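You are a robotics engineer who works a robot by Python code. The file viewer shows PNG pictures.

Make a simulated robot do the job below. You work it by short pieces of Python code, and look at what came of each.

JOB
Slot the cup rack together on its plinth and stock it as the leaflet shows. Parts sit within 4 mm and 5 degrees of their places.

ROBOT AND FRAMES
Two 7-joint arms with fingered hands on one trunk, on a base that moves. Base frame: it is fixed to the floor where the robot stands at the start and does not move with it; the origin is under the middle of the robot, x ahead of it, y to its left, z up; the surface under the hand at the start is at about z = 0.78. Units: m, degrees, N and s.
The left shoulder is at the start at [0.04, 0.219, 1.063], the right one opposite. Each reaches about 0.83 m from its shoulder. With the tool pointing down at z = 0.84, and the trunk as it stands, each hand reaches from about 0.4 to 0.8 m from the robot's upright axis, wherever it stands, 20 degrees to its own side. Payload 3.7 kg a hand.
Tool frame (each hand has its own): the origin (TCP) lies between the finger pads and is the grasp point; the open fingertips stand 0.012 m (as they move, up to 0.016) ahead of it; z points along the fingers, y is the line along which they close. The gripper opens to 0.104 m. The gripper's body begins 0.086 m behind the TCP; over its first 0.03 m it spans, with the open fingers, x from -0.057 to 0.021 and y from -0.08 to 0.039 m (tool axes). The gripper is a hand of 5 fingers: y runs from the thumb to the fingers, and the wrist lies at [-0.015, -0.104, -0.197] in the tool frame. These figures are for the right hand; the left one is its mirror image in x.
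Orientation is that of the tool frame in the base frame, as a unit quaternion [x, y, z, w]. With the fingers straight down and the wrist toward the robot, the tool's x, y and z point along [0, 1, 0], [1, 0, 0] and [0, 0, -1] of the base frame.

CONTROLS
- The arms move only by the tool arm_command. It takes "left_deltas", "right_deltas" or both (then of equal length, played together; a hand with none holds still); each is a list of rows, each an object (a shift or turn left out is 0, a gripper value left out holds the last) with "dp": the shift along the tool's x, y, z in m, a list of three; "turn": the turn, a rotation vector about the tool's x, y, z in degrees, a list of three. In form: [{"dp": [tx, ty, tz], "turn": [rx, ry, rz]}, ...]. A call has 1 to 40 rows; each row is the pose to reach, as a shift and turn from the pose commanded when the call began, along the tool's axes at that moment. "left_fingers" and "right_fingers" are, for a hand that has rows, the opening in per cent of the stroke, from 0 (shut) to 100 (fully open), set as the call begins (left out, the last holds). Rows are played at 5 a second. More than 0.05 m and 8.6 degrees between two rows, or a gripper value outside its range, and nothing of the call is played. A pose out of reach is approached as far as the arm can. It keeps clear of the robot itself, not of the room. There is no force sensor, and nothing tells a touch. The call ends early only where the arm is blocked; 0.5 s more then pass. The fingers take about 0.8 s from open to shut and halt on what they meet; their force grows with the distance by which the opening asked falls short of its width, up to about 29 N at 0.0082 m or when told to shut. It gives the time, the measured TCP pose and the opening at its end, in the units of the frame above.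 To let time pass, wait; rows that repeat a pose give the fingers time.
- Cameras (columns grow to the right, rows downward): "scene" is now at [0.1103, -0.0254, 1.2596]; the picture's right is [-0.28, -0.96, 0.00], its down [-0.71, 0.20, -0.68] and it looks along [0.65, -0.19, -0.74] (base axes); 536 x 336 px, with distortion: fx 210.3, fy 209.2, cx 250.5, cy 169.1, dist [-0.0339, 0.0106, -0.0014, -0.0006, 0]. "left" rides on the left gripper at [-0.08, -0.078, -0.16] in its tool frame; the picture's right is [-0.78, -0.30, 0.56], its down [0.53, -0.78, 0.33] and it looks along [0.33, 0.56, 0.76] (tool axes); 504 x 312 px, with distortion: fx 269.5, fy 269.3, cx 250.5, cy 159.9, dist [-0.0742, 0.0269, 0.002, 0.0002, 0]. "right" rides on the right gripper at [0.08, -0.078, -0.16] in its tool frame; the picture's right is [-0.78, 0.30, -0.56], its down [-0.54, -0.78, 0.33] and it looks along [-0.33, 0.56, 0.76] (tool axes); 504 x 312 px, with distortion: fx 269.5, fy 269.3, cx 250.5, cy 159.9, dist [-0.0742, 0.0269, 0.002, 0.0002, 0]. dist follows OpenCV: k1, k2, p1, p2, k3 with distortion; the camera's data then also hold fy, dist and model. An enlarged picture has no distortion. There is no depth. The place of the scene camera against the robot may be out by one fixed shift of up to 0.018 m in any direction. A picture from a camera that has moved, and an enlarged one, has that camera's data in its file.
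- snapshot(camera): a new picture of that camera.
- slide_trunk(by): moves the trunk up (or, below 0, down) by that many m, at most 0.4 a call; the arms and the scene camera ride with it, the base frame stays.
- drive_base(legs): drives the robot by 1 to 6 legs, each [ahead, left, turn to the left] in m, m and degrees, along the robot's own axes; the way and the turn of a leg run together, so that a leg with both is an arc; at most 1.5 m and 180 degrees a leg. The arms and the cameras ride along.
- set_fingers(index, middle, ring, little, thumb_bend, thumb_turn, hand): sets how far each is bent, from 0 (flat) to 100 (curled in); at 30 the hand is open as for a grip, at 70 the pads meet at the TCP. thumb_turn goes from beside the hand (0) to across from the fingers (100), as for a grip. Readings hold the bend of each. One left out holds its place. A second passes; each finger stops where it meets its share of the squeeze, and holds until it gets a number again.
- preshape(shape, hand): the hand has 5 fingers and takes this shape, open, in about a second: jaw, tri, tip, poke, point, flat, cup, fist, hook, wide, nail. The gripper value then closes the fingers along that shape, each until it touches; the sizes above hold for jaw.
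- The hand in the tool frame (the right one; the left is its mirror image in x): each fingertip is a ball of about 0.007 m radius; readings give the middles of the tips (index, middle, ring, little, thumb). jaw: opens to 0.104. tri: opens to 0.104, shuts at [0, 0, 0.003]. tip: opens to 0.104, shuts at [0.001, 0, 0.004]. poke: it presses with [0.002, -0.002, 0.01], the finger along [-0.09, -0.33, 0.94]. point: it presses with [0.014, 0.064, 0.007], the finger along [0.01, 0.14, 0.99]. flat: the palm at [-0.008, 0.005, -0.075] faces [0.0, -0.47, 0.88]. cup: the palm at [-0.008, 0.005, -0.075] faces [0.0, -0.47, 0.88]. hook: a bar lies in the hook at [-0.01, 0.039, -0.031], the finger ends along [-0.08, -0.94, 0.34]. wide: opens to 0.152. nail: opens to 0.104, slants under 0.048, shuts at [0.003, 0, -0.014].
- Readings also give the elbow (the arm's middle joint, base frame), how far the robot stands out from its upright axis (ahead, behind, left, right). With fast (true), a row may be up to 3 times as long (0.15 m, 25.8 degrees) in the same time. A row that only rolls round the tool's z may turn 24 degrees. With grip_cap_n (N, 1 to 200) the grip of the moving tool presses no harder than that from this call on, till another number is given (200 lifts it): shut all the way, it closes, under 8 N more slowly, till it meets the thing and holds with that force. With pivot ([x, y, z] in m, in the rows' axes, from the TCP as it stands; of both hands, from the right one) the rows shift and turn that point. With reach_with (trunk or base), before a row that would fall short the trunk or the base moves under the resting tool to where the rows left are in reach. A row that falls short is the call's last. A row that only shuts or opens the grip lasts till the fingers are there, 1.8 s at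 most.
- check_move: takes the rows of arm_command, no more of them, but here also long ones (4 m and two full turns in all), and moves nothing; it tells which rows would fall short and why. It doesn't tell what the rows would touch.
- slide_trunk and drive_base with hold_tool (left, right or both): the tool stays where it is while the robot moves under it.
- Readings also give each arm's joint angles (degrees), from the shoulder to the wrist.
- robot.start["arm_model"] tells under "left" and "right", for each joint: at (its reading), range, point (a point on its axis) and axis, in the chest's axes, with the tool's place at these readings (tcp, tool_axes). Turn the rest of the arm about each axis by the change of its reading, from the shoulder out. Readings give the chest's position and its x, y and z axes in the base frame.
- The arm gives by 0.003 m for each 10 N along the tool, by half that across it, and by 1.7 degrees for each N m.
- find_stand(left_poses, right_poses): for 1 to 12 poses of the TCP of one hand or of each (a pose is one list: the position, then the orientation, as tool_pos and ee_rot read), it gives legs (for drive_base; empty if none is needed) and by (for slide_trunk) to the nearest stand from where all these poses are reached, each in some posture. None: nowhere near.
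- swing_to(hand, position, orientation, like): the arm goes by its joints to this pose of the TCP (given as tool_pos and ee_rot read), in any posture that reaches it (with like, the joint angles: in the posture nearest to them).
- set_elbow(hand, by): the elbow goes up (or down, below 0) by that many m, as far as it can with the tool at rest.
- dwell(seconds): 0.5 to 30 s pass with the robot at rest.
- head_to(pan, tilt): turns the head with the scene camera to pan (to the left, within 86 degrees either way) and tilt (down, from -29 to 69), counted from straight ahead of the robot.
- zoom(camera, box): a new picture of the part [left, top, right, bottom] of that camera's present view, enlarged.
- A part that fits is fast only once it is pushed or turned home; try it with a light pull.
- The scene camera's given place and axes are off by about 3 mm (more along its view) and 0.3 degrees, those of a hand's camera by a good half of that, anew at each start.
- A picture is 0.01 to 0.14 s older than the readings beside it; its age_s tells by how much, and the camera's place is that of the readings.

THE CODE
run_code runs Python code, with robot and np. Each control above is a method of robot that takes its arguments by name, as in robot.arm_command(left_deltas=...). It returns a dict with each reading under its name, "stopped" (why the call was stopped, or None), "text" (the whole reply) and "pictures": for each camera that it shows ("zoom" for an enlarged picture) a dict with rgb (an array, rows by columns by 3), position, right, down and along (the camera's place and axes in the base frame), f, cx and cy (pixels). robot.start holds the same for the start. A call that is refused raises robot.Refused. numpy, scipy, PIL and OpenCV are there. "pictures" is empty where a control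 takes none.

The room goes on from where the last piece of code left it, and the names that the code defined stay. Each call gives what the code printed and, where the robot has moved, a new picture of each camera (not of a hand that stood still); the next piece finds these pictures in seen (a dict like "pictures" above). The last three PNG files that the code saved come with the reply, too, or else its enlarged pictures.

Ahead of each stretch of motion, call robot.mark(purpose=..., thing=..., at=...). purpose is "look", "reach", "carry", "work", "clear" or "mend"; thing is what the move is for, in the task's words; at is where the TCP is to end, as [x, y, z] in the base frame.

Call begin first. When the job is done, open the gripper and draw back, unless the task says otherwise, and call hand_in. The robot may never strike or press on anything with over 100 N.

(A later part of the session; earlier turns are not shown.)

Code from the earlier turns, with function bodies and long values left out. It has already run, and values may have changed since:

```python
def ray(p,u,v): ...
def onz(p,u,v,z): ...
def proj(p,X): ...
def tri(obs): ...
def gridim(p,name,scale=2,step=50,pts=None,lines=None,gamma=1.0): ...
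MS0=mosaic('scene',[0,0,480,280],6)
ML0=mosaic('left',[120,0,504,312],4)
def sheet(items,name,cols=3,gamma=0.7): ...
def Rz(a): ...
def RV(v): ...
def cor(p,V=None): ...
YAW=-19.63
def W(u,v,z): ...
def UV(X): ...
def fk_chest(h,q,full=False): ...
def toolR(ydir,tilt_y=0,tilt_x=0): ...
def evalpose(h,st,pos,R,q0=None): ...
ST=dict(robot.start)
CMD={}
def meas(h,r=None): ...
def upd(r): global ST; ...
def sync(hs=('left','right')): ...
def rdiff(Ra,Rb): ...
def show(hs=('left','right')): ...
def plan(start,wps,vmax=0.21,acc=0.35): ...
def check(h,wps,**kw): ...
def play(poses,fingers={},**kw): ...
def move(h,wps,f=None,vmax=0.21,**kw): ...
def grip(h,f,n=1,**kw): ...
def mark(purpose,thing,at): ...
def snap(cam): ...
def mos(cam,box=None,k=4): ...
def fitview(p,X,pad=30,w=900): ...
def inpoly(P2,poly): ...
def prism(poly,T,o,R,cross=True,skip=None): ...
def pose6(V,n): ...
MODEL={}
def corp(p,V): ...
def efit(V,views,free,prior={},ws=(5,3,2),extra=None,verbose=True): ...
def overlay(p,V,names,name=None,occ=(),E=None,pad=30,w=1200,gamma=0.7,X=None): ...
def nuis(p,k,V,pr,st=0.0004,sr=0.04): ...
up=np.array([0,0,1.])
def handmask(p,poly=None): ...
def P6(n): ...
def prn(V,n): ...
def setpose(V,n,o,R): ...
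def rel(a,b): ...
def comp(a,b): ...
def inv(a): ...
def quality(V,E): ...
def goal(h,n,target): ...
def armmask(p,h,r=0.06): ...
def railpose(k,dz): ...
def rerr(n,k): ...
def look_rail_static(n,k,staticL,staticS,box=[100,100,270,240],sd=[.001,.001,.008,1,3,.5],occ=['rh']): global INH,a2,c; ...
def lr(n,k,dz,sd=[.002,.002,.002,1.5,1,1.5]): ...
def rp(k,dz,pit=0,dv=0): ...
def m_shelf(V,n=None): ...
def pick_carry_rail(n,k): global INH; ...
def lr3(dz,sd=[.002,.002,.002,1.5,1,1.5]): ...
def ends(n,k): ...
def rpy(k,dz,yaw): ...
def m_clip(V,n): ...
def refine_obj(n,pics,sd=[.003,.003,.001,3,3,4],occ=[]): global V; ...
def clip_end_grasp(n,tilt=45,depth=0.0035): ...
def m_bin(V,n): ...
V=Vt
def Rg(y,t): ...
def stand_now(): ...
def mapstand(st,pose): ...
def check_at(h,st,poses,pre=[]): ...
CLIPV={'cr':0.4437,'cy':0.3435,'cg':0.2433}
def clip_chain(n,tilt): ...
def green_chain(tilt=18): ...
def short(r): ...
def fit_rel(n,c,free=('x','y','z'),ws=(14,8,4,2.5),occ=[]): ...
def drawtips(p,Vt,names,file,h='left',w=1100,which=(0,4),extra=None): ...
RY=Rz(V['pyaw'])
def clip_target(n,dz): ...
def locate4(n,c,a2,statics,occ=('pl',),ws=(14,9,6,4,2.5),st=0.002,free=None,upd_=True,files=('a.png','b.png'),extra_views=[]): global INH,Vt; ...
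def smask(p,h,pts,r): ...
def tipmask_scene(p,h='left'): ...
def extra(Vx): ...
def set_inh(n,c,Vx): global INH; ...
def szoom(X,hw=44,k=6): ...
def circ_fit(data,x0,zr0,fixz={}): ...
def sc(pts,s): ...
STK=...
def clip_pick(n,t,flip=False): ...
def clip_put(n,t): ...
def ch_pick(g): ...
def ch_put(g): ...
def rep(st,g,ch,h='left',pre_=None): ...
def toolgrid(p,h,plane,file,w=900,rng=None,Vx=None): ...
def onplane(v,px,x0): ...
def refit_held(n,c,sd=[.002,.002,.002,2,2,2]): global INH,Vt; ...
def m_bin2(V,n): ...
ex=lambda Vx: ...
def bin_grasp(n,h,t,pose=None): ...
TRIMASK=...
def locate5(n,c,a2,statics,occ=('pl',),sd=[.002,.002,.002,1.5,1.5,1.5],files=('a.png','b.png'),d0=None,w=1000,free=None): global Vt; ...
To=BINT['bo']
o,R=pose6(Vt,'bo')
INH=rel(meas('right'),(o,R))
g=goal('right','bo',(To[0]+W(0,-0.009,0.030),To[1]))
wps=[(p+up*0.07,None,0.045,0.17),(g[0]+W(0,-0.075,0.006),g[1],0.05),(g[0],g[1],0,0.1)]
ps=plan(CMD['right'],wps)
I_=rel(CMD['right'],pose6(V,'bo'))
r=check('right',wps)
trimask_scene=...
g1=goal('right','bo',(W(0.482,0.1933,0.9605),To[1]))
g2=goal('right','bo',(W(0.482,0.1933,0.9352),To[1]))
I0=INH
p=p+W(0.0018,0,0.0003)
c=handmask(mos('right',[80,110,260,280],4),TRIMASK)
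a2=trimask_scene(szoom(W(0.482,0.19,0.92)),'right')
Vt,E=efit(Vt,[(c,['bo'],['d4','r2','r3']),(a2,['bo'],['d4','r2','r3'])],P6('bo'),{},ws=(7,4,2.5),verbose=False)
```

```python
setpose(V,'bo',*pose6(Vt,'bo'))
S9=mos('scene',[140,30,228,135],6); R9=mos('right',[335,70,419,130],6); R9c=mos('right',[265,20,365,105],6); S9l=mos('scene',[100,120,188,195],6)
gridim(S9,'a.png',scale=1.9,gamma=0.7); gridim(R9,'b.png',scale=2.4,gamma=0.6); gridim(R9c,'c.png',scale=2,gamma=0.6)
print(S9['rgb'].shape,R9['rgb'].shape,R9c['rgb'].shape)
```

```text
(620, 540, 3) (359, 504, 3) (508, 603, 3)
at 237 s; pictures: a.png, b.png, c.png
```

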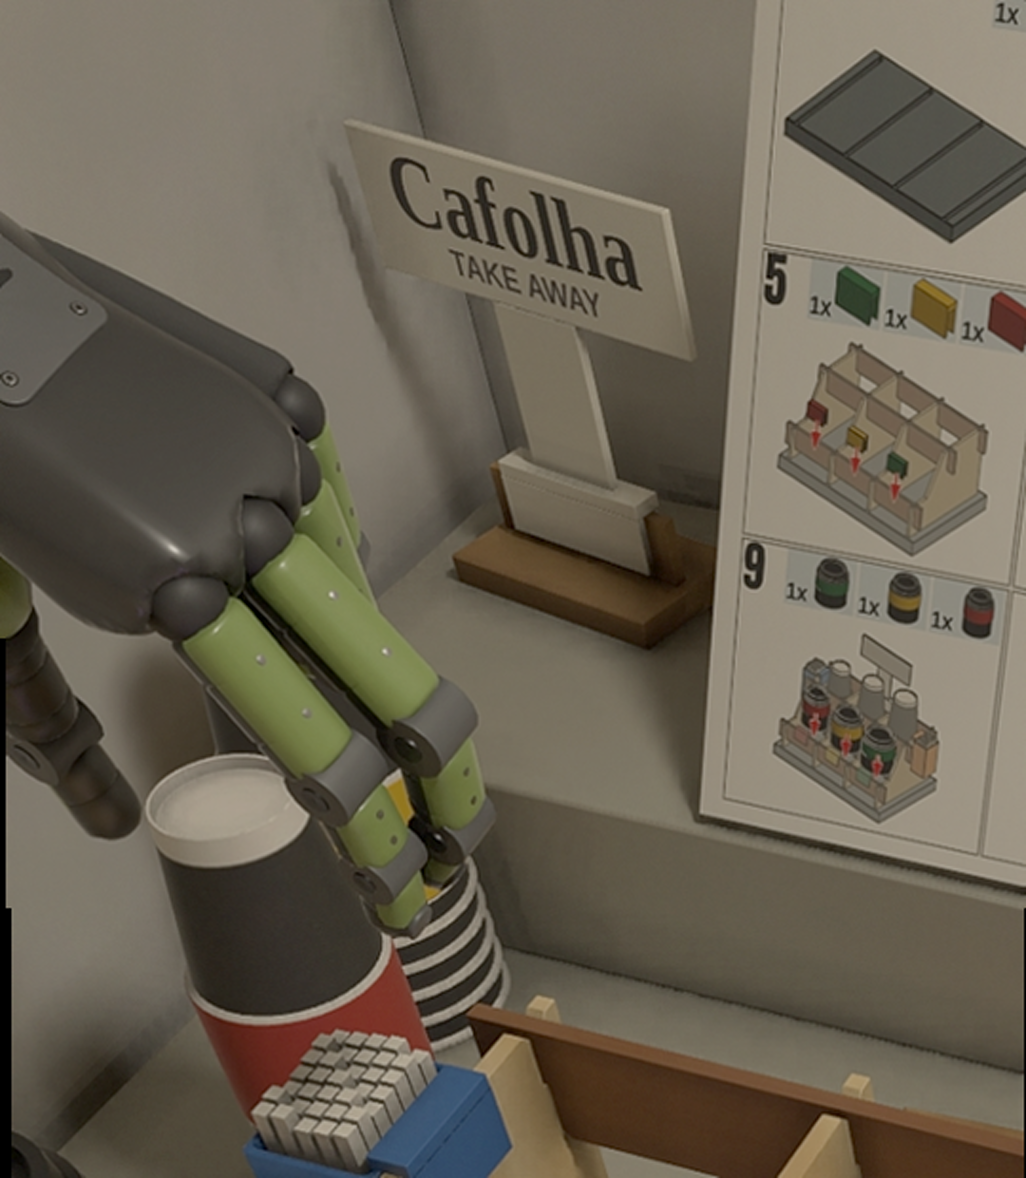

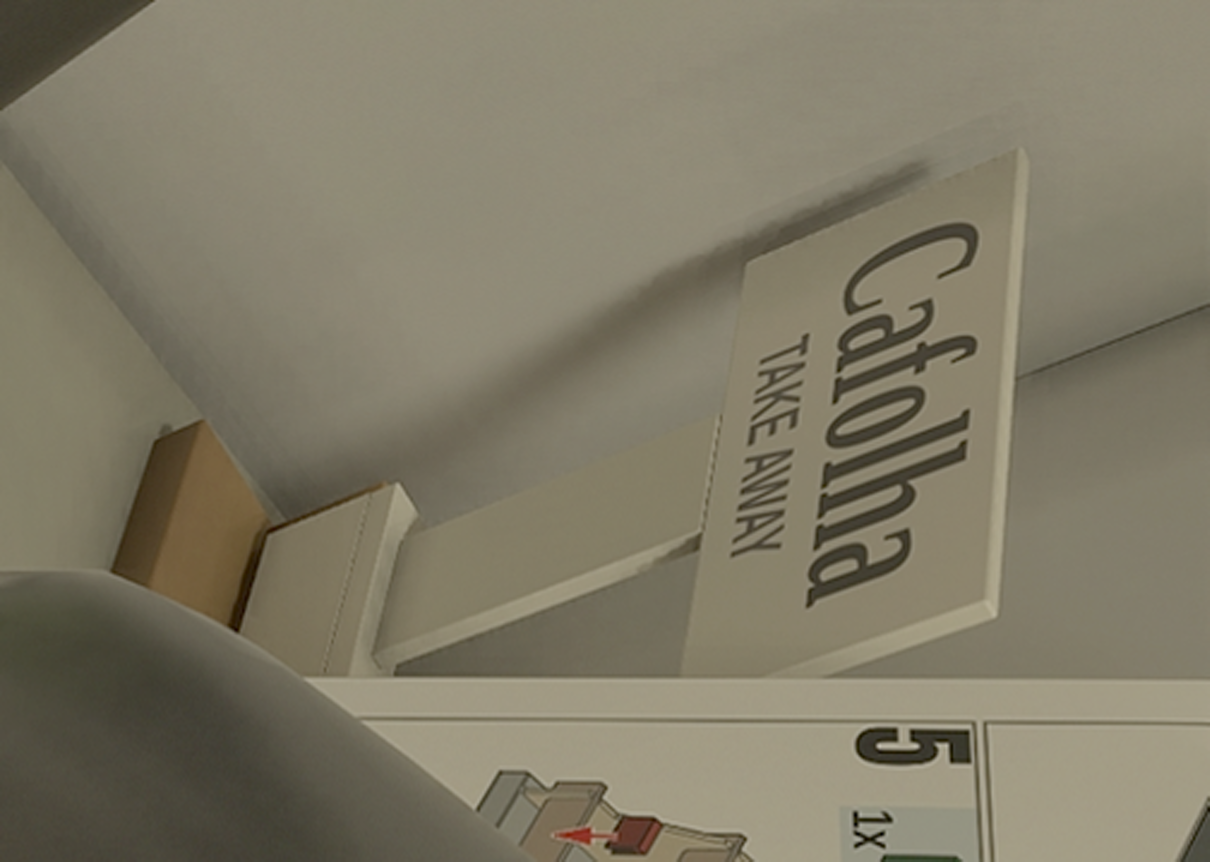

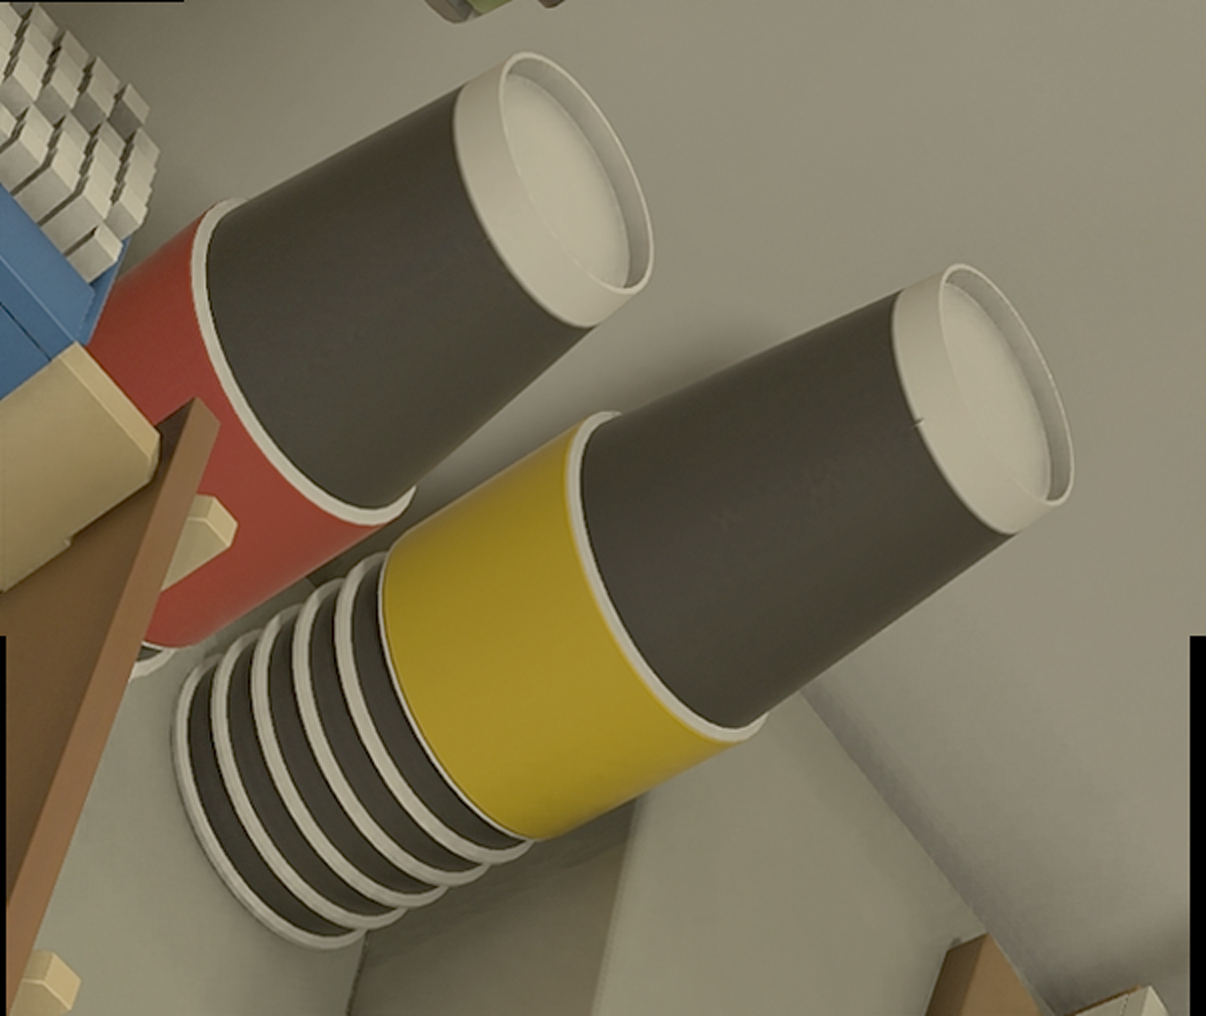

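```python
qs,qr=cor(S9),cor(R9)
for nm,a,b in [('btl',(345,124),(1019,148)),('btr',(663,210),(986,602)),('bbl',(386,267),(747,263)),('ftl',(499,462),(388,484)),('fbl',(516,531),(268,534)),('stl',(453,557),(203,420)),('sbl',(460,581),(157,438))]:
    X,e=tri([(qs,*sc([a],1.9)[0]),(qr,*sc([b],2.4)[0])]); print(nm,UV(X).round(4),e)
print('stand bottom on shelf',[UV(onz(qs,*sc([a],1.9)[0],0.8585)).round(4) for a in [(460,581),(650,648)]])
X=np.array([W(.845,v_,z_) for v_ in (.58,.77) for z_ in (.85,1.03)]); its=[]
for nm in ['MS0','ML0','MR0','MS1','ML1','MR1','Sx']:
    p=globals()[nm]; q_=cor(p); a=proj(q_,X.mean(0))[0]
    if (X.mean(0)-q_['position'])@q_['along']>0 and 0<a[0]<p['rgb'].shape[1] and 0<a[1]<p['rgb'].shape[0]: its.append(fitview(q_,X,10,500)); print(nm,UV(q_['position']).round(2))
sheet(its,'a.png',3)
```

```text
btl [0.8635 0.7445 1.0136] [0.3, 0.3]
btr [0.8363 0.5992 1.014 ] [0.8, 0.8]
bbl [0.8628 0.7437 0.9649] [0.2, 0.2]
ftl [0.8513 0.7068 0.901 ] [1.0, 1.0]
fbl [0.8501 0.706  0.8748] [0.2, 0.2]
stl [0.8311 0.725  0.8699] [0.1, 0.1]
sbl [0.8299 0.724  0.8604] [0.2, 0.2]
stand bottom on shelf [array([0.833 , 0.7266, 0.8585]), array([0.8152, 0.6292, 0.8585])]
MS0 [0.12 0.01 1.25]
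ML0 [0.36 0.33 1.19]
MS1 [0.11 0.03 1.36]
at 237 s; pictures: a.png
```

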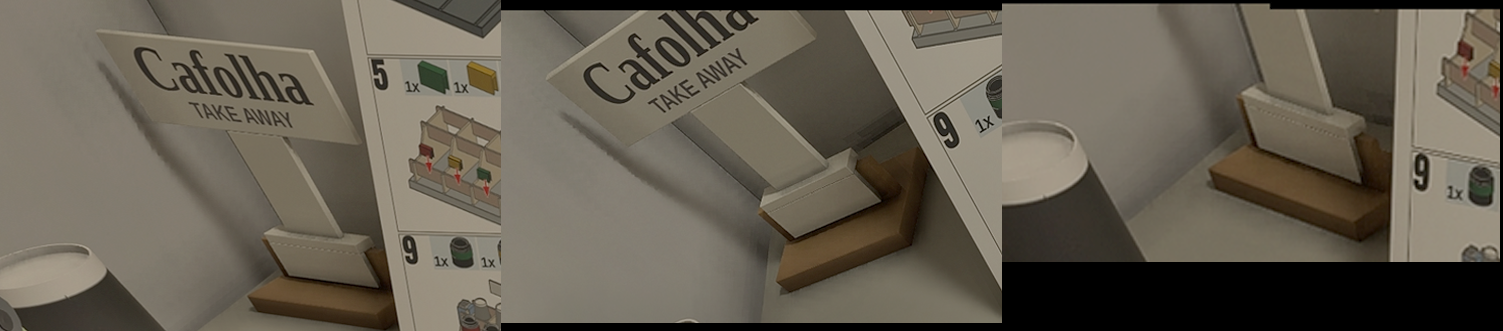

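```python
def m_sign(V,n):
    "local x: from the text to the back; z=0 at the top of the foot"
    o,R=pose6(V,n); w=V['Cw']/2;g=V['Cg']/2;H=V['Gh']
    pr=[(-w,0),(w,0),(w,-H),(g+.001,-H),(g,-H+.002),(g,-V['Ct']),(-g,-V['Ct']),(-g,-H+.002),(-g-.001,-H),(-w,-H)]
    t=V['Gt']/2; tp=V['Gpt']/2
    ps=[prism(pr,V['Gl'],o,R),prism([(-tp,0),(tp,0),(tp,V['Gz0']),(-tp,V['Gz0'])],V['Gpw'],o,R),prism([(-t,V['Gz0']),(t,V['Gz0']),(t,V['Gz1']),(-t,V['Gz1'])],V['Gw'],o,R)]
    return dict(A=np.concatenate([p['A'] for p in ps]),B=np.concatenate([p['B'] for p in ps]),solid=sum([p['solid'] for p in ps],[]))
MODEL['sg']=m_sign
V.update(Gh=0.0277,Gl=0.07,Gt=0.004,Gpt=0.004,Gpw=0.04,Gz0=0.063,Gz1=0.112,Gw=0.149)
setpose(V,'sg',W(0.852,0.672,0.902),Rz(YAW-10.5))
Vt=dict(V); pr={}; f=[]
R9['mask']=[np.array([[0,280],[504,280],[504,400],[0,400]],float)]
for p,k in [(S9,'S9'),(R9,'R9'),(ML0,'ML0'),(MS0,'MS0')]: f+=nuis(p,k,Vt,pr,0.0012,0.06)
f+=P6('sg')+['Gh','Gl','Gt','Gpt','Gpw','Gz0','Gz1','Gw']; pr.update({'sgroll':(0,0.3),'sgpit':(0,1.5),'Gt':(0.004,0.001),'Gpt':(0.004,0.001)})
Vt,E=efit(Vt,[(p,['sg'],[]) for p in (S9,R9,ML0,MS0)],f,pr,ws=(8,6,4,3,2),verbose=False); print(quality(Vt,E)); prn(Vt,'sg')
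print({k:round(Vt[k],4) for k in ['Gh','Gl','Gt','Gpt','Gpw','Gz0','Gz1','Gw']})
for p in (S9,R9,ML0,MS0): print((UV(corp(p,Vt)['position']-cor(p)['position'])*1000).round(1))
sheet([overlay(p,Vt,['sg'],None,w=640) for p in (S9,R9,ML0)],'a.png',3,1.0)
q9=cor(R9c)
circ_fit([(qs,'top',sc([(146,808),(165,772),(220,755),(265,760),(170,835),(230,838),(290,820)],1.9)),(q9,'top',sc([(500,100),(510,58),(545,60),(610,130),(654,240),(640,290),(590,270),(520,180)],2)),
 (qs,'bt',sc([(188,990),(225,1018),(290,1023),(360,995),(392,950)],1.9)),(q9,'bt',sc([(215,203),(192,260),(215,380),(290,480),(370,524),(412,505)],2))],W(0.57,0.616,0),{'top':(0.95,0.024),'bt':(0.88,0.031)})
```

```text
[('scene', 'sg', 165, 0.92), ('right', 'sg', 171, 0.74), ('left', 'sg', 191, 0.91), ('scene', 'sg', 213, 0.91)]
sg [0.8522 0.6727 0.9012] yaw -10.1 roll 0.3 pit -0.29
{'Gh': np.float64(0.0274), 'Gl': np.float64(0.0693), 'Gt': np.float64(0.0002), 'Gpt': np.float64(0.0005), 'Gpw': np.float64(0.0434), 'Gz0': np.float64(0.0622), 'Gz1': np.float64(0.1138), 'Gw': np.float64(0.1512)}
[-0.   0.1 -0.1]
[0.2 0.2 0.3]
[-0.  -0.1 -0.1]
[-0.1 -0.2 -0.1]
centre [0.5723 0.6173] {'top': (np.float64(0.9488), np.float64(0.022)), 'bt': (np.float64(0.8891), np.float64(0.0324))} rms 0.0013
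at 237 s; pictures: a.png
```

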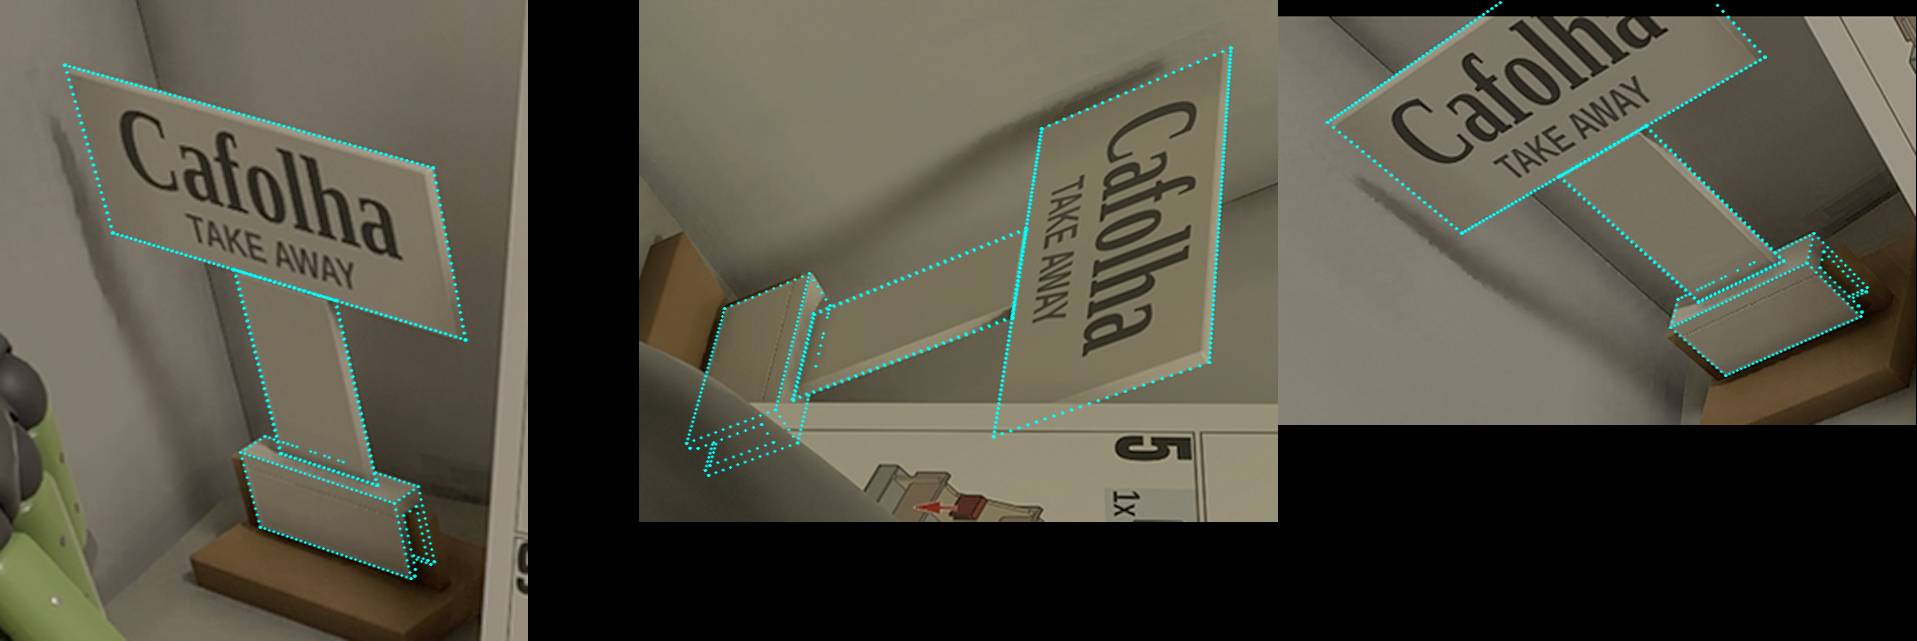

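```python
V.update({k:Vt[k] for k in P6('sg')}); V.update(sgroll=0,sgpit=0,Gh=0.0275,Gl=0.0695,Gt=0.004,Gpt=0.004,Gpw=0.040,Gz0=0.0632,Gz1=0.1125,Gw=0.1485)
def vline(obs):
    "vertical line from image points"
    A=[];b=[]
    for p,u,v in obs:
        o,d=ray(p,u,v); n_=np.array([-d[1],d[0]]); n_/=np.linalg.norm(n_); A.append(n_); b.append(n_@o[:2])
    x,res,_,_=np.linalg.lstsq(np.array(A),np.array(b),rcond=None); return UV([*x,0])[:2].round(4),(np.array(A)@x-b).round(4)
print('corner',vline([(qs,*sc([(388,0)],1.9)[0]),(qs,*sc([(503,440)],1.9)[0]),(qr,*sc([(1210,305)],2.4)[0]),(qr,*sc([(1018,380)],2.4)[0])]))
print('left wall on shelf',[UV(onz(qr,*sc([a],2.4)[0],0.8585)).round(3) for a in [(0,150),(140,330)]], [UV(onz(qs,*sc([a],1.9)[0],0.8585)).round(3) for a in [(385,595),(490,505)]])
print('leaflet bottom-left',UV(onz(qs,*sc([(700,818)],1.9)[0],0.8585)).round(3))
S10=mos('scene',[170,0,260,56],6); R10=mos('right',[440,100,504,150],6); gridim(S10,'a.png',scale=1.6,gamma=0.7); gridim(R10,'b.png',scale=1.6,gamma=0.7)
```

```text
corner (array([0.9336, 0.7665]), array([ 0.0001, -0.0001, -0.0001,  0.0001]))
left wall on shelf [array([0.768, 0.752, 0.858]), array([0.822, 0.751, 0.858])] [array([0.814, 0.749, 0.858]), array([0.89 , 0.747, 0.858])]
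leaflet bottom-left [0.722 0.557 0.858]
at 237 s; pictures: a.png, b.png
```

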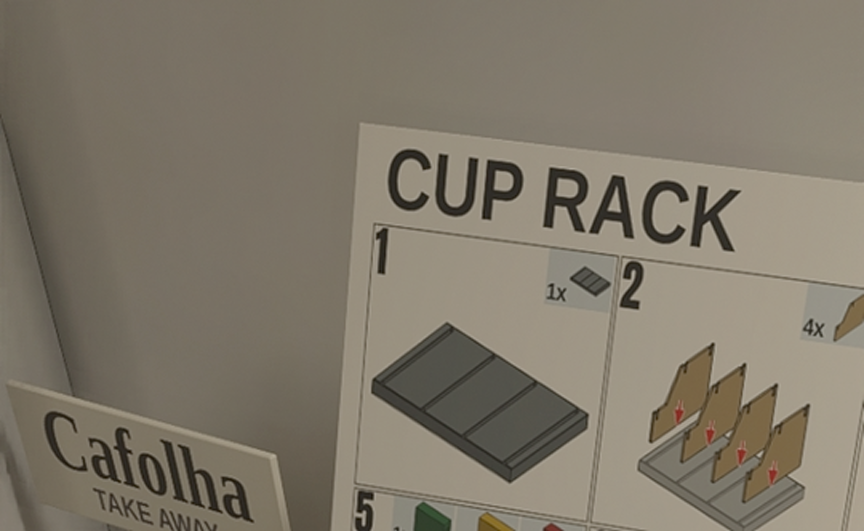

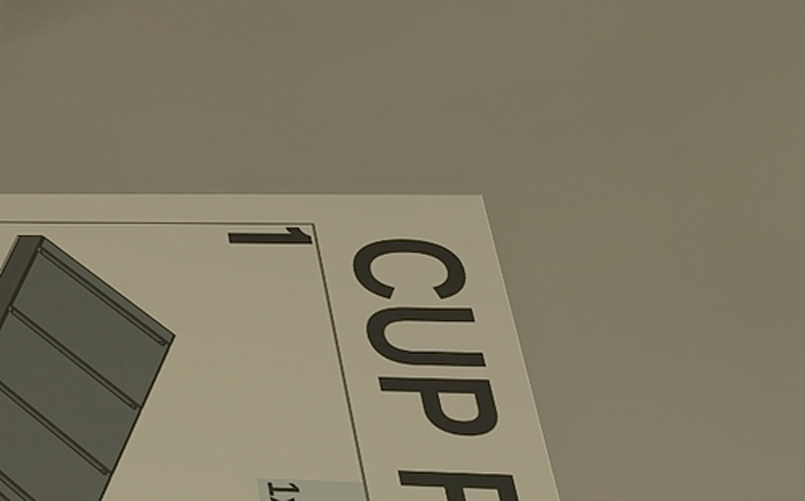

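```python
X,e=tri([(cor(S10),*sc([(361,123)],1.6)[0]),(cor(R10),*sc([(482,195)],1.6)[0])]); print('leaflet top-left',UV(X).round(3),e)
def sign_grasp(pose,t=8,tx=0,off=-0.0,depth=0.017):
    o,R=pose; yaw=np.degrees(np.arctan2(R[1,0],R[0,0]))-YAW; gR=toolR(yaw,t,tx)
    return o+R@np.array([0,off,V['Gz1']-depth])-gR@np.array([0,0,0.0036]),gR
SGT=(W(0.5292,0.3437,0.9298+V['Ct']),RY)
g=sign_grasp(pose6(V,'sg'),8,5); print('wrist',UV(g[0]+g[1]@[.015,-.104,-.197]),'cam',UV(g[0]+g[1]@[-.08,-.078,-.16]))
g=sign_grasp(pose6(V,'sg'),8,-5); print('wrist',UV(g[0]+g[1]@[.015,-.104,-.197]))
p_,R_,pts,ax=fk_chest('left',np.array(ST['left_joint angles']),True); print(np.round(pts,3)); print(np.linalg.norm(pts[3]-pts[1]),np.linalg.norm(pts[5]-pts[3]),np.linalg.norm(p_-pts[5]))
print((pts[5]-p_)@R_)
```

```text
leaflet top-left [0.867 0.553 1.124] [0.5, 0.5]
wrist [0.7649 0.6738 1.2057] cam [0.7717 0.5826 1.1537]
wrist [0.7309 0.6824 1.1877]
[[ 0.038  0.15   0.001]
 [ 0.038  0.219  0.001]
 [ 0.073  0.307 -0.01 ]
 [ 0.173  0.506 -0.027]
 [ 0.264  0.525 -0.006]
 [ 0.455  0.526  0.049]
 [ 0.462  0.493  0.005]]
0.3177782515855881 0.2934806456956959 0.2236046750136245
[ 0.015  -0.1044 -0.1972]
at 237 s; pictures: none, as the robot has not moved
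```

```python
g=sign_grasp(pose6(V,'sg'),18,-3,-0.008); pS=sign_grasp(SGT,18,-3,-0.008)
print('wrist',UV(g[0]+g[1]@[.015,-.104,-.197]),'cam',UV(g[0]+g[1]@[-.08,-.078,-.16]))
q0=np.array(ST['left_joint angles'])
ch=[(W(0.73,0.62,1.08),g[1]),(g[0]+up*0.05,g[1]),g,(g[0]+up*0.035,g[1]),(g[0]+W(-0.10,-0.01,0.125),g[1])]
for st in [(0.07,0.22,-30,.1169),(0.07,0.22,-30,.16),(0.09,0.22,-25,.16),(0.08,0.24,-30,.16),(0.06,0.24,-35,.16),(0.10,0.25,-20,.16)]:
    print(st,short(check_at('left',st,ch)))
    for P_ in (ch[0],ch[2],ch[4]):
        q,e,el=evalpose('left',st,P_[0],P_[1],np.array([80,50,-50,50,60,-70,0.])); print('    ',q.round(0),round(e,3),el.round(2))
for st in [(0.04,0.13,0,.16),(0.04,0.15,-8,.16),(0.02,0.13,0,.1169)]:
    print('put',st,short(check_at('left',st,[(pS[0]+up*0.09,pS[1]),pS])))
    q,e,el=evalpose('left',st,pS[0],pS[1],np.array([80,50,-50,100,60,-90,30.])); print('    ',q.round(0),round(e,3),el.round(2))
```

```text
wrist [0.7301 0.6396 1.1867] cam [0.7437 0.5566 1.1235]
(0.07, 0.22, -30, 0.1169) OK
     [ 62. 102. -52.  91.  73. -63.   8.] 0.0 [0.33 0.68 1.21]
     [ 64.  76. -48.  48.  67. -55. -17.] 0.0 [0.44 0.61 1.15]
     [ 70.  95. -47.  78.  71. -73.  -5.] 0.0 [0.36 0.67 1.2 ]
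(0.07, 0.22, -30, 0.16) OK
     [ 56. 104. -57.  93.  72. -54.  13.] 0.0 [0.33 0.68 1.26]
     [ 57.  76. -49.  47.  70. -49. -16.] 0.0 [0.44 0.61 1.18]
     [ 62. 100. -51.  81.  75. -62.  -0.] 0.0 [0.35 0.68 1.25]
(0.09, 0.22, -25, 0.16) OK
     [ 56.  98. -52.  96.  68. -58.  14.] 0.0 [0.33 0.7  1.25]
     [ 59.  72. -49.  52.  66. -51. -12.] 0.0 [0.44 0.63 1.18]
     [ 64.  94. -49.  84.  71. -66.   1.] 0.0 [0.35 0.69 1.24]
(0.08, 0.24, -30, 0.16) OK
     [ 57. 105. -57.  98.  69. -56.  18.] 0.0 [0.34 0.7  1.27]
     [ 54.  79. -50.  56.  69. -49.  -7.] 0.0 [0.44 0.64 1.19]
     [ 61. 101. -51.  87.  73. -63.   5.] 0.0 [0.35 0.7  1.25]
(0.06, 0.24, -35, 0.16) OK
     [ 58. 110. -62.  95.  72. -52.  16.] 0.0 [0.33 0.69 1.28]
     [ 51.  83. -51.  51.  75. -46. -11.] 0.0 [0.44 0.63 1.2 ]
     [ 63. 106. -56.  83.  77. -60.   2.] 0.0 [0.35 0.69 1.27]
(0.1, 0.25, -20, 0.16) OK
     [ 60.  87. -51.  98.  61. -68.  18.] 0.0 [0.35 0.73 1.22]
     [ 63.  65. -51.  57.  58. -54.  -5.] 0.0 [0.44 0.66 1.17]
     [ 68.  83. -49.  88.  64. -73.   6.] 0.0 [0.37 0.72 1.21]
put (0.04, 0.13, 0, 0.16) OK
     [ 87.  46. -87. 120.  46. -94.  64.] 0.0 [0.31 0.56 1.21]
put (0.04, 0.15, -8, 0.16) OK
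     [ 89.  54. -89. 126.  47. -98.  70.] 0.0 [0.34 0.57 1.22]
put (0.02, 0.13, 0, 0.1169) OK
     [ 94.  45. -87. 115.  52. -94.  61.] 0.0 [0.3  0.56 1.2 ]
at 237 s; pictures: scene
```

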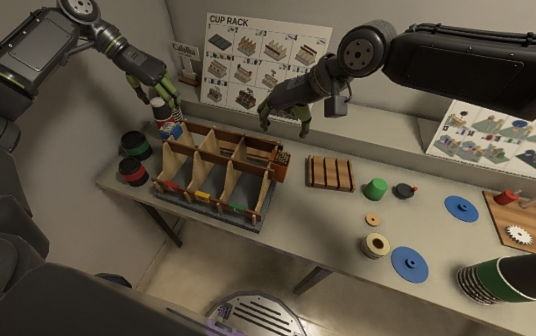

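```python
Lb=mos('left',[380,0,504,130],4); Sb=mos('scene',[170,270,330,336],4); Rb=snap('right')
def bodygrid(p,file,s):
    q=cor(p); b=np.array([*ST['robot x, y, heading'][:2],0]); L=[]
    for z,r in [(0.25,0.25),(0.3,0.2),(0.75,0.2),(0.75,0.15)]:
        L.append([b+[r*np.cos(a),r*np.sin(a),z] for a in np.linspace(0,2*np.pi,40)])
    gridim(q,file,scale=s,lines=[l[i:i+2] for l in L for i in range(39)],gamma=0.7)
bodygrid(Lb,'a.png',1.8); bodygrid(Sb,'b.png',1.8)
```

```text
at 237 s; pictures: a.png, b.png
```

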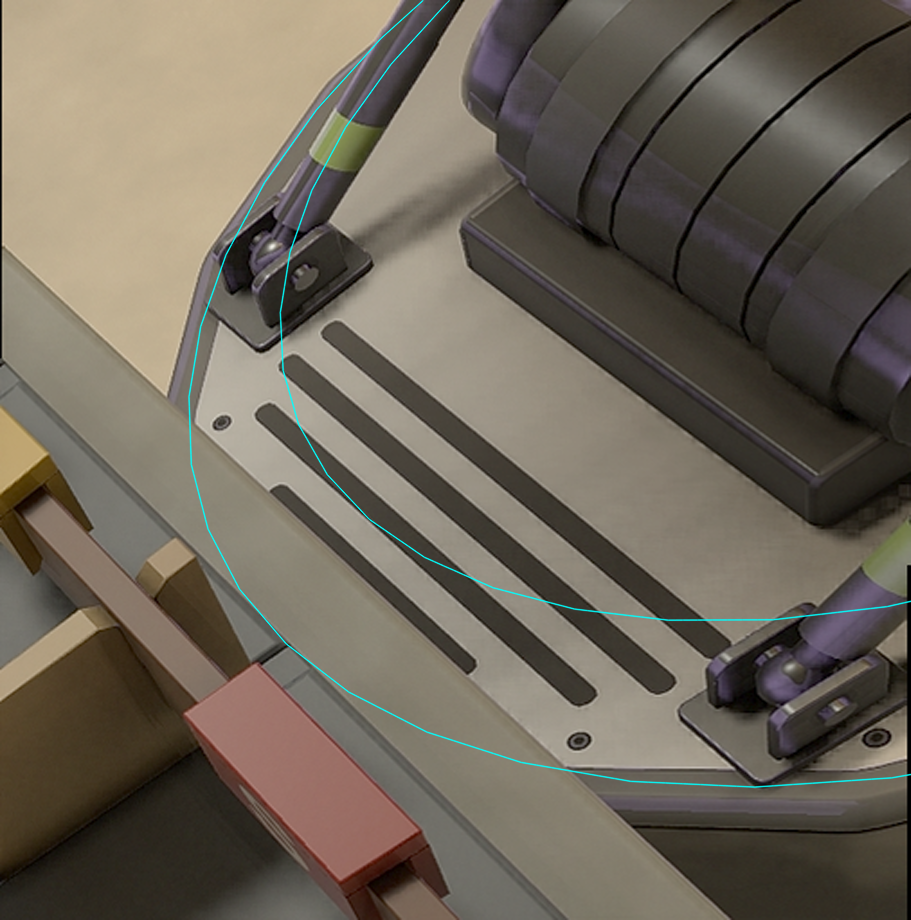

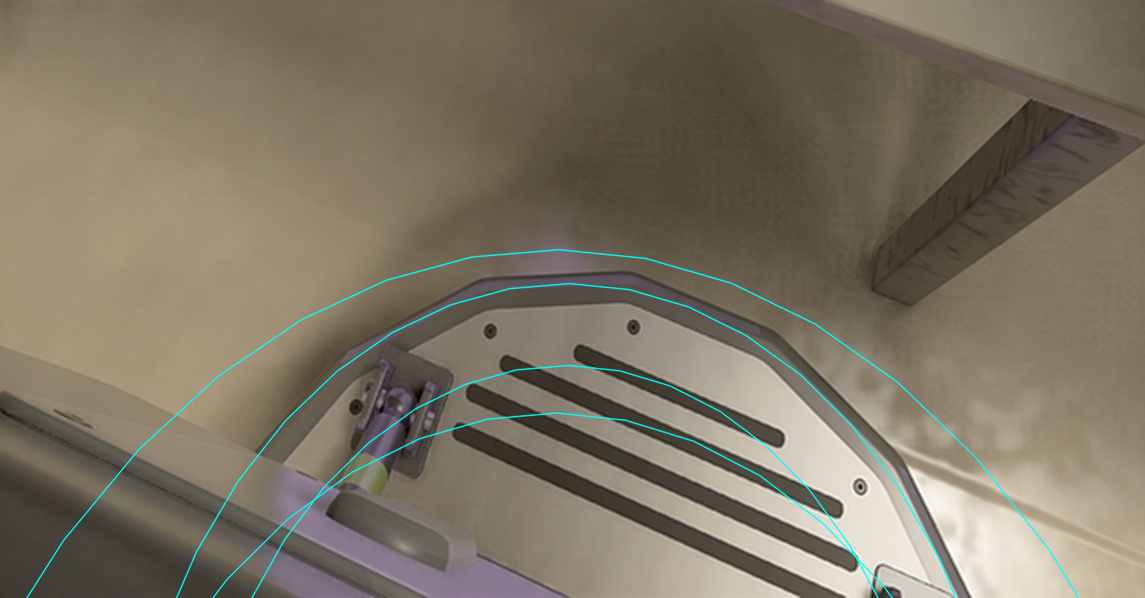

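```python
A_=(0.11,0.16,-30,.1169); B_=(-0.04,0.16,-30,.1169)
print(short(check_at('left',A_,ch)),short(check_at('left',B_,[(pS[0]+up*0.08,pS[1]),pS])))
for P_ in (ch[0],ch[2],ch[4]):
    q,e,el=evalpose('left',A_,P_[0],P_[1],np.array([70,70,-50,50,60,-70,0.])); print('    ',q.round(0),round(e,3),el.round(2))
q,e,el=evalpose('left',B_,pS[0],pS[1],np.array([70,80,-70,110,60,-80,50.])); print('    ',q.round(0),round(e,3),el.round(2))
def leg_to(st):
    s0=stand_now(); phi=st[2]-s0[2]; d=Rz(-s0[2]-phi/2)@np.array([st[0]-s0[0],st[1]-s0[1],0]); h=np.radians(phi/2); k=1 if abs(h)<1e-6 else np.sin(h)/h
    return [float(d[0]/k),float(d[1]/k),float(phi)]
print(leg_to(A_))
```

```text
OK OK
     [ 63. 113. -60.  92.  82. -55.  -0.] 0.0 [0.32 0.64 1.24]
     [ 55.  86. -49.  51.  81. -51. -22.] 0.0 [0.44 0.59 1.17]
     [ 66. 107. -50.  78.  83. -66. -12.] 0.0 [0.35 0.63 1.22]
     [  84.   81.  -74.  125.   51. -100.   61.] 0.0 [0.32 0.56 1.18]
[0.08896377572650255, 0.09856091983466538, -30.23]
at 237 s; pictures: scene
```

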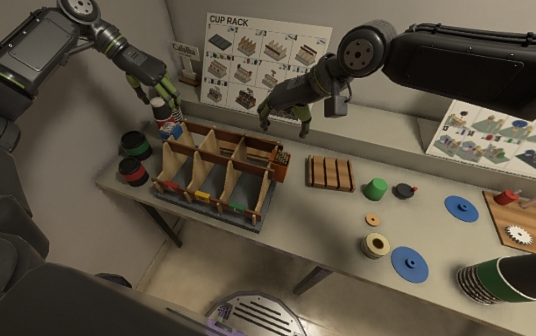

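```python
mark('reach','sign',g[0])
r=upd(robot.drive_base(legs=[leg_to(A_)])); 
r=upd(robot.head_to(pan=55,tilt=42)); sync(); show(); print(stand_now())
```

```text
left uv [0.7362 0.2864 1.0252] err mm [0. 0. 0.] deg [0. 0. 0.] w 0.0724 q [73.4, 67.5, -55.4, 71.1, 114.2, -95.7, -85.2] elb [0.52 0.51 1.15] bend [43.0, 43.0, 95.0, 96.0, 42.0, 99.0]
right uv [ 0.5766 -0.0077  1.028 ] err mm [0. 0. 0.] deg [0. 0. 0.] w 0.0727 q [103.0, 15.0, -98.7, 86.1, 108.6, -48.4, -23.8] elb [ 0.27 -0.26  1.25] bend [43.0, 43.0, 95.0, 96.0, 42.0, 99.0]
t 240.6 base [0.1134 0.1563] -30.57 chest [0.1156 0.1601 1.1768] out [0.535, 0.333, 0.582, 0.345]
(np.float64(0.11339017596288296), np.float64(0.15627529553677522), -30.570000000000004, 0.11560000000000015)
at 241 s; pictures: scene, right, left
```

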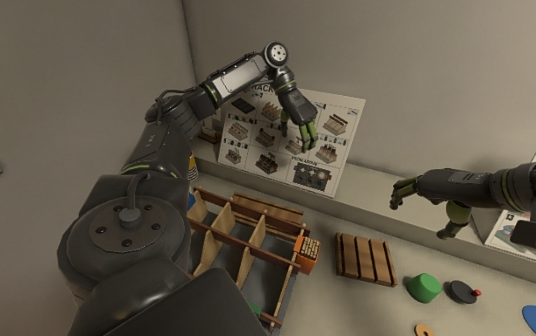

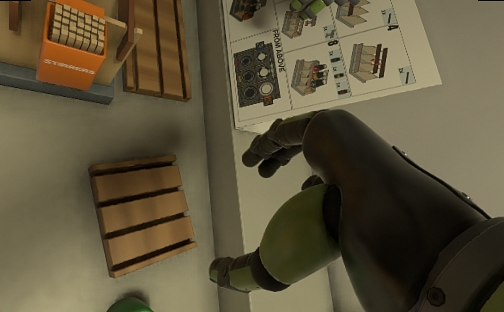

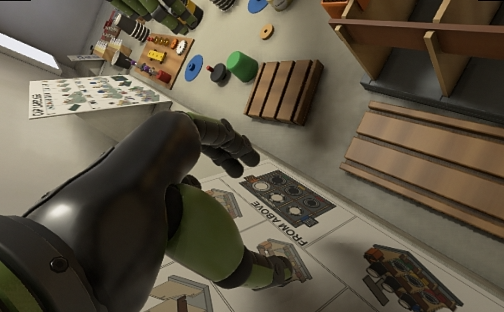

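```python
def hand_spheres(h,w,shape='tri'):
    w=w*1000; yt=w/2+7; yP=30+0.27*w; S=[]
    fx={'tri':(-8,9),'tip':(-1,),'jaw':(-6,11,28,43)}[shape]
    for i,x in enumerate(fx):
        dz=[0,0,-4,-18][i]; mx=[-10.5,11,31,49][i]
        S+=[(x,yt,4+dz,8),((2*x+mx)/3,yt+7,-13+dz,9),((x+mx)/2,(yt+7+yP)/2+1,-25+dz/2,9),((x+mx)/2,yP+(3 if i==1 else 0),-38+dz/2,10),(mx,(yP+32)/2,-57,10)]
    S+=[(-10.5,31,-76,10.5),(11,35,-78,10.5),(31,30,-79,10.5),(49,22,-80,10.5)]
    cur=[(10,28,-35,10),(10,5,-33,9),(28,25,-38,10),(27,3,-38,9),(45,18,-46,10),(40,0,-46,9)]
    if shape=='tip': S+=cur
    if shape=='tri': S+=cur[2:]
    S+=[(0,-yt,4,9.5),(0,-yt-6,-18,11),(-2,-(yt+6+28+0.22*w)/2,-34,12),(-3,-(28+0.22*w),-50,15),(-4,-35,-80,17),(-5,5,-95,19),(35,0,-95,19),(0,-25,-110,24),(30,-25,-110,24),(15,-62,-142,42),(15,-104,-197,62),(-80,-84,-166,24),(-45,-80,-160,10)]
    S=np.array(S,float)/1000
    if h=='right': S[:,0]*=-1
    return S
def sd_box(P,lo,hi):
    lo,hi=np.array(lo),np.array(hi); d=np.maximum(lo-P,P-hi); return np.linalg.norm(np.maximum(d,0),axis=1)+np.minimum(d.max(1),0)
def sd_poly2(Q,poly):
    poly=np.array(poly,float); A=poly; B=np.roll(poly,-1,0); D=B-A
    t=np.clip(((Q[:,None]-A)*D).sum(2)/(D*D).sum(1),0,1); d=np.linalg.norm(Q[:,None]-A-t[...,None]*D,axis=2).min(1)
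    return np.where(inpoly(Q,poly),-d,d)
def sd_ext(Q2,poly,s,half):
    a=sd_poly2(Q2,poly); b=np.abs(s)-half; return np.hypot(np.maximum(a,0),np.maximum(b,0))+np.minimum(np.maximum(a,b),0)
def sd_stack(P,k):
    s=STK[k]; pr=s['prof']; z0=s.get('dz',0); poly=[(-r,z+z0) for z,r in pr[::-1]]+[(r,z+z0) for z,r in pr]
    return sd_poly2(np.c_[np.linalg.norm(P[:,:2]-s['c'],axis=1),P[:,2]],poly)
STK.update(rc=dict(c=(0.5723,0.6173),prof=[(0.779,0.0325),(0.889,0.0325),(0.949,0.022)]),yc=dict(c=(0.675,0.67),prof=[(0.779,0.0365),(0.89,0.0365),(0.97,0.0255)]),
           rl=dict(c=(0.363,0.6145),prof=[(0.779,0.035),(0.845,0.035),(0.86,0.028)]),gl=dict(c=(0.4625,0.68),prof=[(0.779,0.042),(0.845,0.042),(0.86,0.034)]))
DIVPOLY=[(0.329,0.80),(0.329,0.8601),(0.375,0.8601),(0.419,0.93),(0.541,0.93),(0.541,0.80)]
def obstacles(P,skip=()):
    "P in the table frame"
    D={'lwall':0.767-P[:,1],'bwall':0.93-P[:,0],'table':sd_box(P,(0.3,-2,0.7),(0.91,0.75,0.779)),'shelf':sd_box(P,(0.716,-2,0.7),(0.91,0.75,0.8585)),
       'leaflet':sd_ext(P[:,[0,2]],[(0.722,0.8585),(0.867,1.124),(0.875,1.12),(0.88,0.8585)],P[:,1]-0.344,0.212),'plinth':sd_box(P,(0.32,0.172,0.77),(0.55,0.515,0.8032))}
    for i,v_ in enumerate((0.4939,0.3937,0.2935,0.1933)): D['d%d'%(i+1)]=sd_ext(P[:,[0,2]],DIVPOLY,P[:,1]-v_,0.003)
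    for i,(u_,z_) in enumerate(((0.3408,0.8598),(0.435,0.9298),(0.5292,0.9298))): D['r%d'%(i+1)]=sd_box(P,(u_-.003,0.1755,z_-.04),(u_+.003,0.512,z_))
    for n,v_ in CLIPV.items(): D[n]=sd_box(P,(0.3343,v_-.02,0.838),(0.3473,v_+.02,0.8657))
    D['bb']=np.minimum(sd_box(P,(0.457,0.497,0.856),(0.507,0.541,0.947)),sd_box(P,(0.462,0.4875,0.908),(0.502,0.5,0.935)))
    D['bo']=np.minimum(sd_box(P,(0.457,0.146,0.856),(0.507,0.19,0.947)),sd_box(P,(0.462,0.19,0.908),(0.502,0.1997,0.935)))
    o,R=pose6(V,'sg'); L=(P@Rz(YAW).T-o)@R
    D['sg']=np.minimum(np.minimum(sd_box(L,(-.002,-.0745,.063),(.002,.0745,.1125)),sd_box(L,(-.002,-.02,0),(.002,.02,.063))),sd_box(L,(-.0065,-.035,-.0275),(.0065,.035,0)))
    for k in STK: D[k]=sd_stack(P,k)
    return {k:v for k,v in D.items() if k not in skip}
def clearance(h,poses,w,shape='tri',skip=(),held=None,top=5,pr=True):
    S=hand_spheres(h,w,shape); nh=len(S)
    if held is not None: S=np.r_[S,held]
    dense=[]
    for a,b in zip(poses[:-1],poses[1:]):
        for t in (0,.33,.67): dense.append((a[0]*(1-t)+b[0]*t,RV(rdiff(b[1],a[1])*t)@a[1]))
    dense.append(poses[-1])
    P=np.concatenate([UV(S[:,:3]@R.T+p) for p,R in dense]); r=np.tile(S[:,3],len(dense))
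    out=[]
    for k,d in obstacles(P,skip).items():
        i=np.argmin(d-r); out.append((round(float((d-r)[i])*1000,1),k,'row %.1f'%(i//len(S)/3),'held' if i%len(S)>=nh else tuple((S[i%len(S),:3]*1000).round().astype(int).tolist())))
    out=sorted(out)[:top]
    if pr: print(out)
    return out
print({k:round(V[k],4) for k in ['Dkn','Dsh','Dlo','DH','DL']})
hov=(g[0]+up*0.04,g[1])
wL=[(W(0.735,0.50,1.075),toolR(-60,14,-2),0.12),(W(0.785,0.655,1.075),toolR(-14,18,-3),0.05),(hov[0],hov[1],0,0.12)]
psL=plan(CMD['left'],wL); clearance('left',[CMD['left']]+psL,0.072); clearance('left',[hov,g],0.03)
r=check('left',wL+[g])
s_=stand_now(); Bs=(W(s_[0],s_[1],0),Rz(YAW+s_[2]))
waitR=comp(Bs,(np.array([0.38,-0.40,1.09]),Rz(-YAW)@toolR(25,-20))); print(UV(waitR[0]))
wR=[(waitR[0],waitR[1])]; psR=plan(CMD['right'],wR); clearance('right',[CMD['right']]+psR,0.072); r=check('right',wR)
```

```text
{'Dkn': np.float64(0.0459), 'Dsh': np.float64(0.0901), 'Dlo': np.float64(0.0716), 'DH': np.float64(0.1415), 'DL': np.float64(0.2119)}
[(20.6, 'bwall', 'row 21.0', (10, 52, -38)), (26.8, 'leaflet', 'row 14.0', (9, 43, 4)), (31.3, 'sg', 'row 19.0', (-8, 43, 4)), (65.4, 'lwall', 'row 21.0', (15, -104, -197)), (97.6, 'yc', 'row 16.7', (0, -43, 4))]
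[(10.4, 'sg', 'row 0.7', (0, -22, 4)), (31.7, 'bwall', 'row 0.0', (10, 41, -38)), (55.2, 'leaflet', 'row 1.0', (-5, 5, -95)), (65.4, 'lwall', 'row 0.0', (15, -104, -197)), (118.1, 'yc', 'row 1.0', (0, -28, -18))]
23 every row is in reach
left fingertips at the last pose, as now bent (base frame): [[1.056, 0.311, 0.996], [1.065, 0.326, 1.001], [1.019, 0.35, 1.06], [1.022, 0.358, 1.07], [0.987, 0.362, 0.995]]
[ 0.2371 -0.3814  1.09  ]
[(96.1, 'gc', 'row 12.0', (-9, 43, 4)), (153.4, 'bo', 'row 0.0', (8, 43, 4)), (173.1, 'r3', 'row 0.0', (8, 43, 4)), (182.3, 'd4', 'row 0.0', (8, 43, 4)), (190.9, 'shelf', 'row 0.0', (-9, 43, 4))]
16 every row is in reach
right fingertips at the last pose, as now bent (base frame): [[0.136, -0.45, 1.083], [0.13, -0.466, 1.089], [0.087, -0.439, 1.15], [0.082, -0.448, 1.16], [0.055, -0.421, 1.087]]
at 241 s; pictures: scene
```

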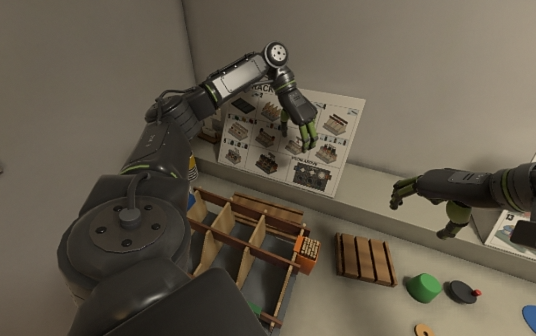

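```python
HAND='left'
mark('reach','sign',g[0])
play({'left':psL,'right':psR},{'left':29}); show()
c=mos('left',[190,100,420,312],4)
c['mask']=[]
overlay(c,V,['sg'],'a.png',w=1000)
```

```text
left uv [0.8512 0.6642 1.0411] err mm [0.9 0.4 1. ] deg [-0.1  -0.08 -0.04] w 0.0318 q [59.3, 86.7, -43.2, 51.1, 76.0, -58.3, -23.5] elb [0.45 0.58 1.18] bend [58.0, 58.0, 95.0, 96.0, 58.0, 100.0]
right uv [ 0.2376 -0.3801  1.0889] err mm [ 0.5  1.3 -1.1] deg [-0.13  0.14  0.2 ] w 0.0727 q [130.2, 96.2, -104.6, 127.9, 80.6, -77.5, 1.1] elb [-0.13 -0.32  1.17] bend [43.0, 43.0, 95.0, 96.0, 42.0, 99.0]
t 246.0 base [0.1134 0.1563] -30.57 chest [0.1122 0.1595 1.1776] out [0.447, 0.334, 0.853, 0.601]
at 246 s; pictures: scene, right, left, a.png
```

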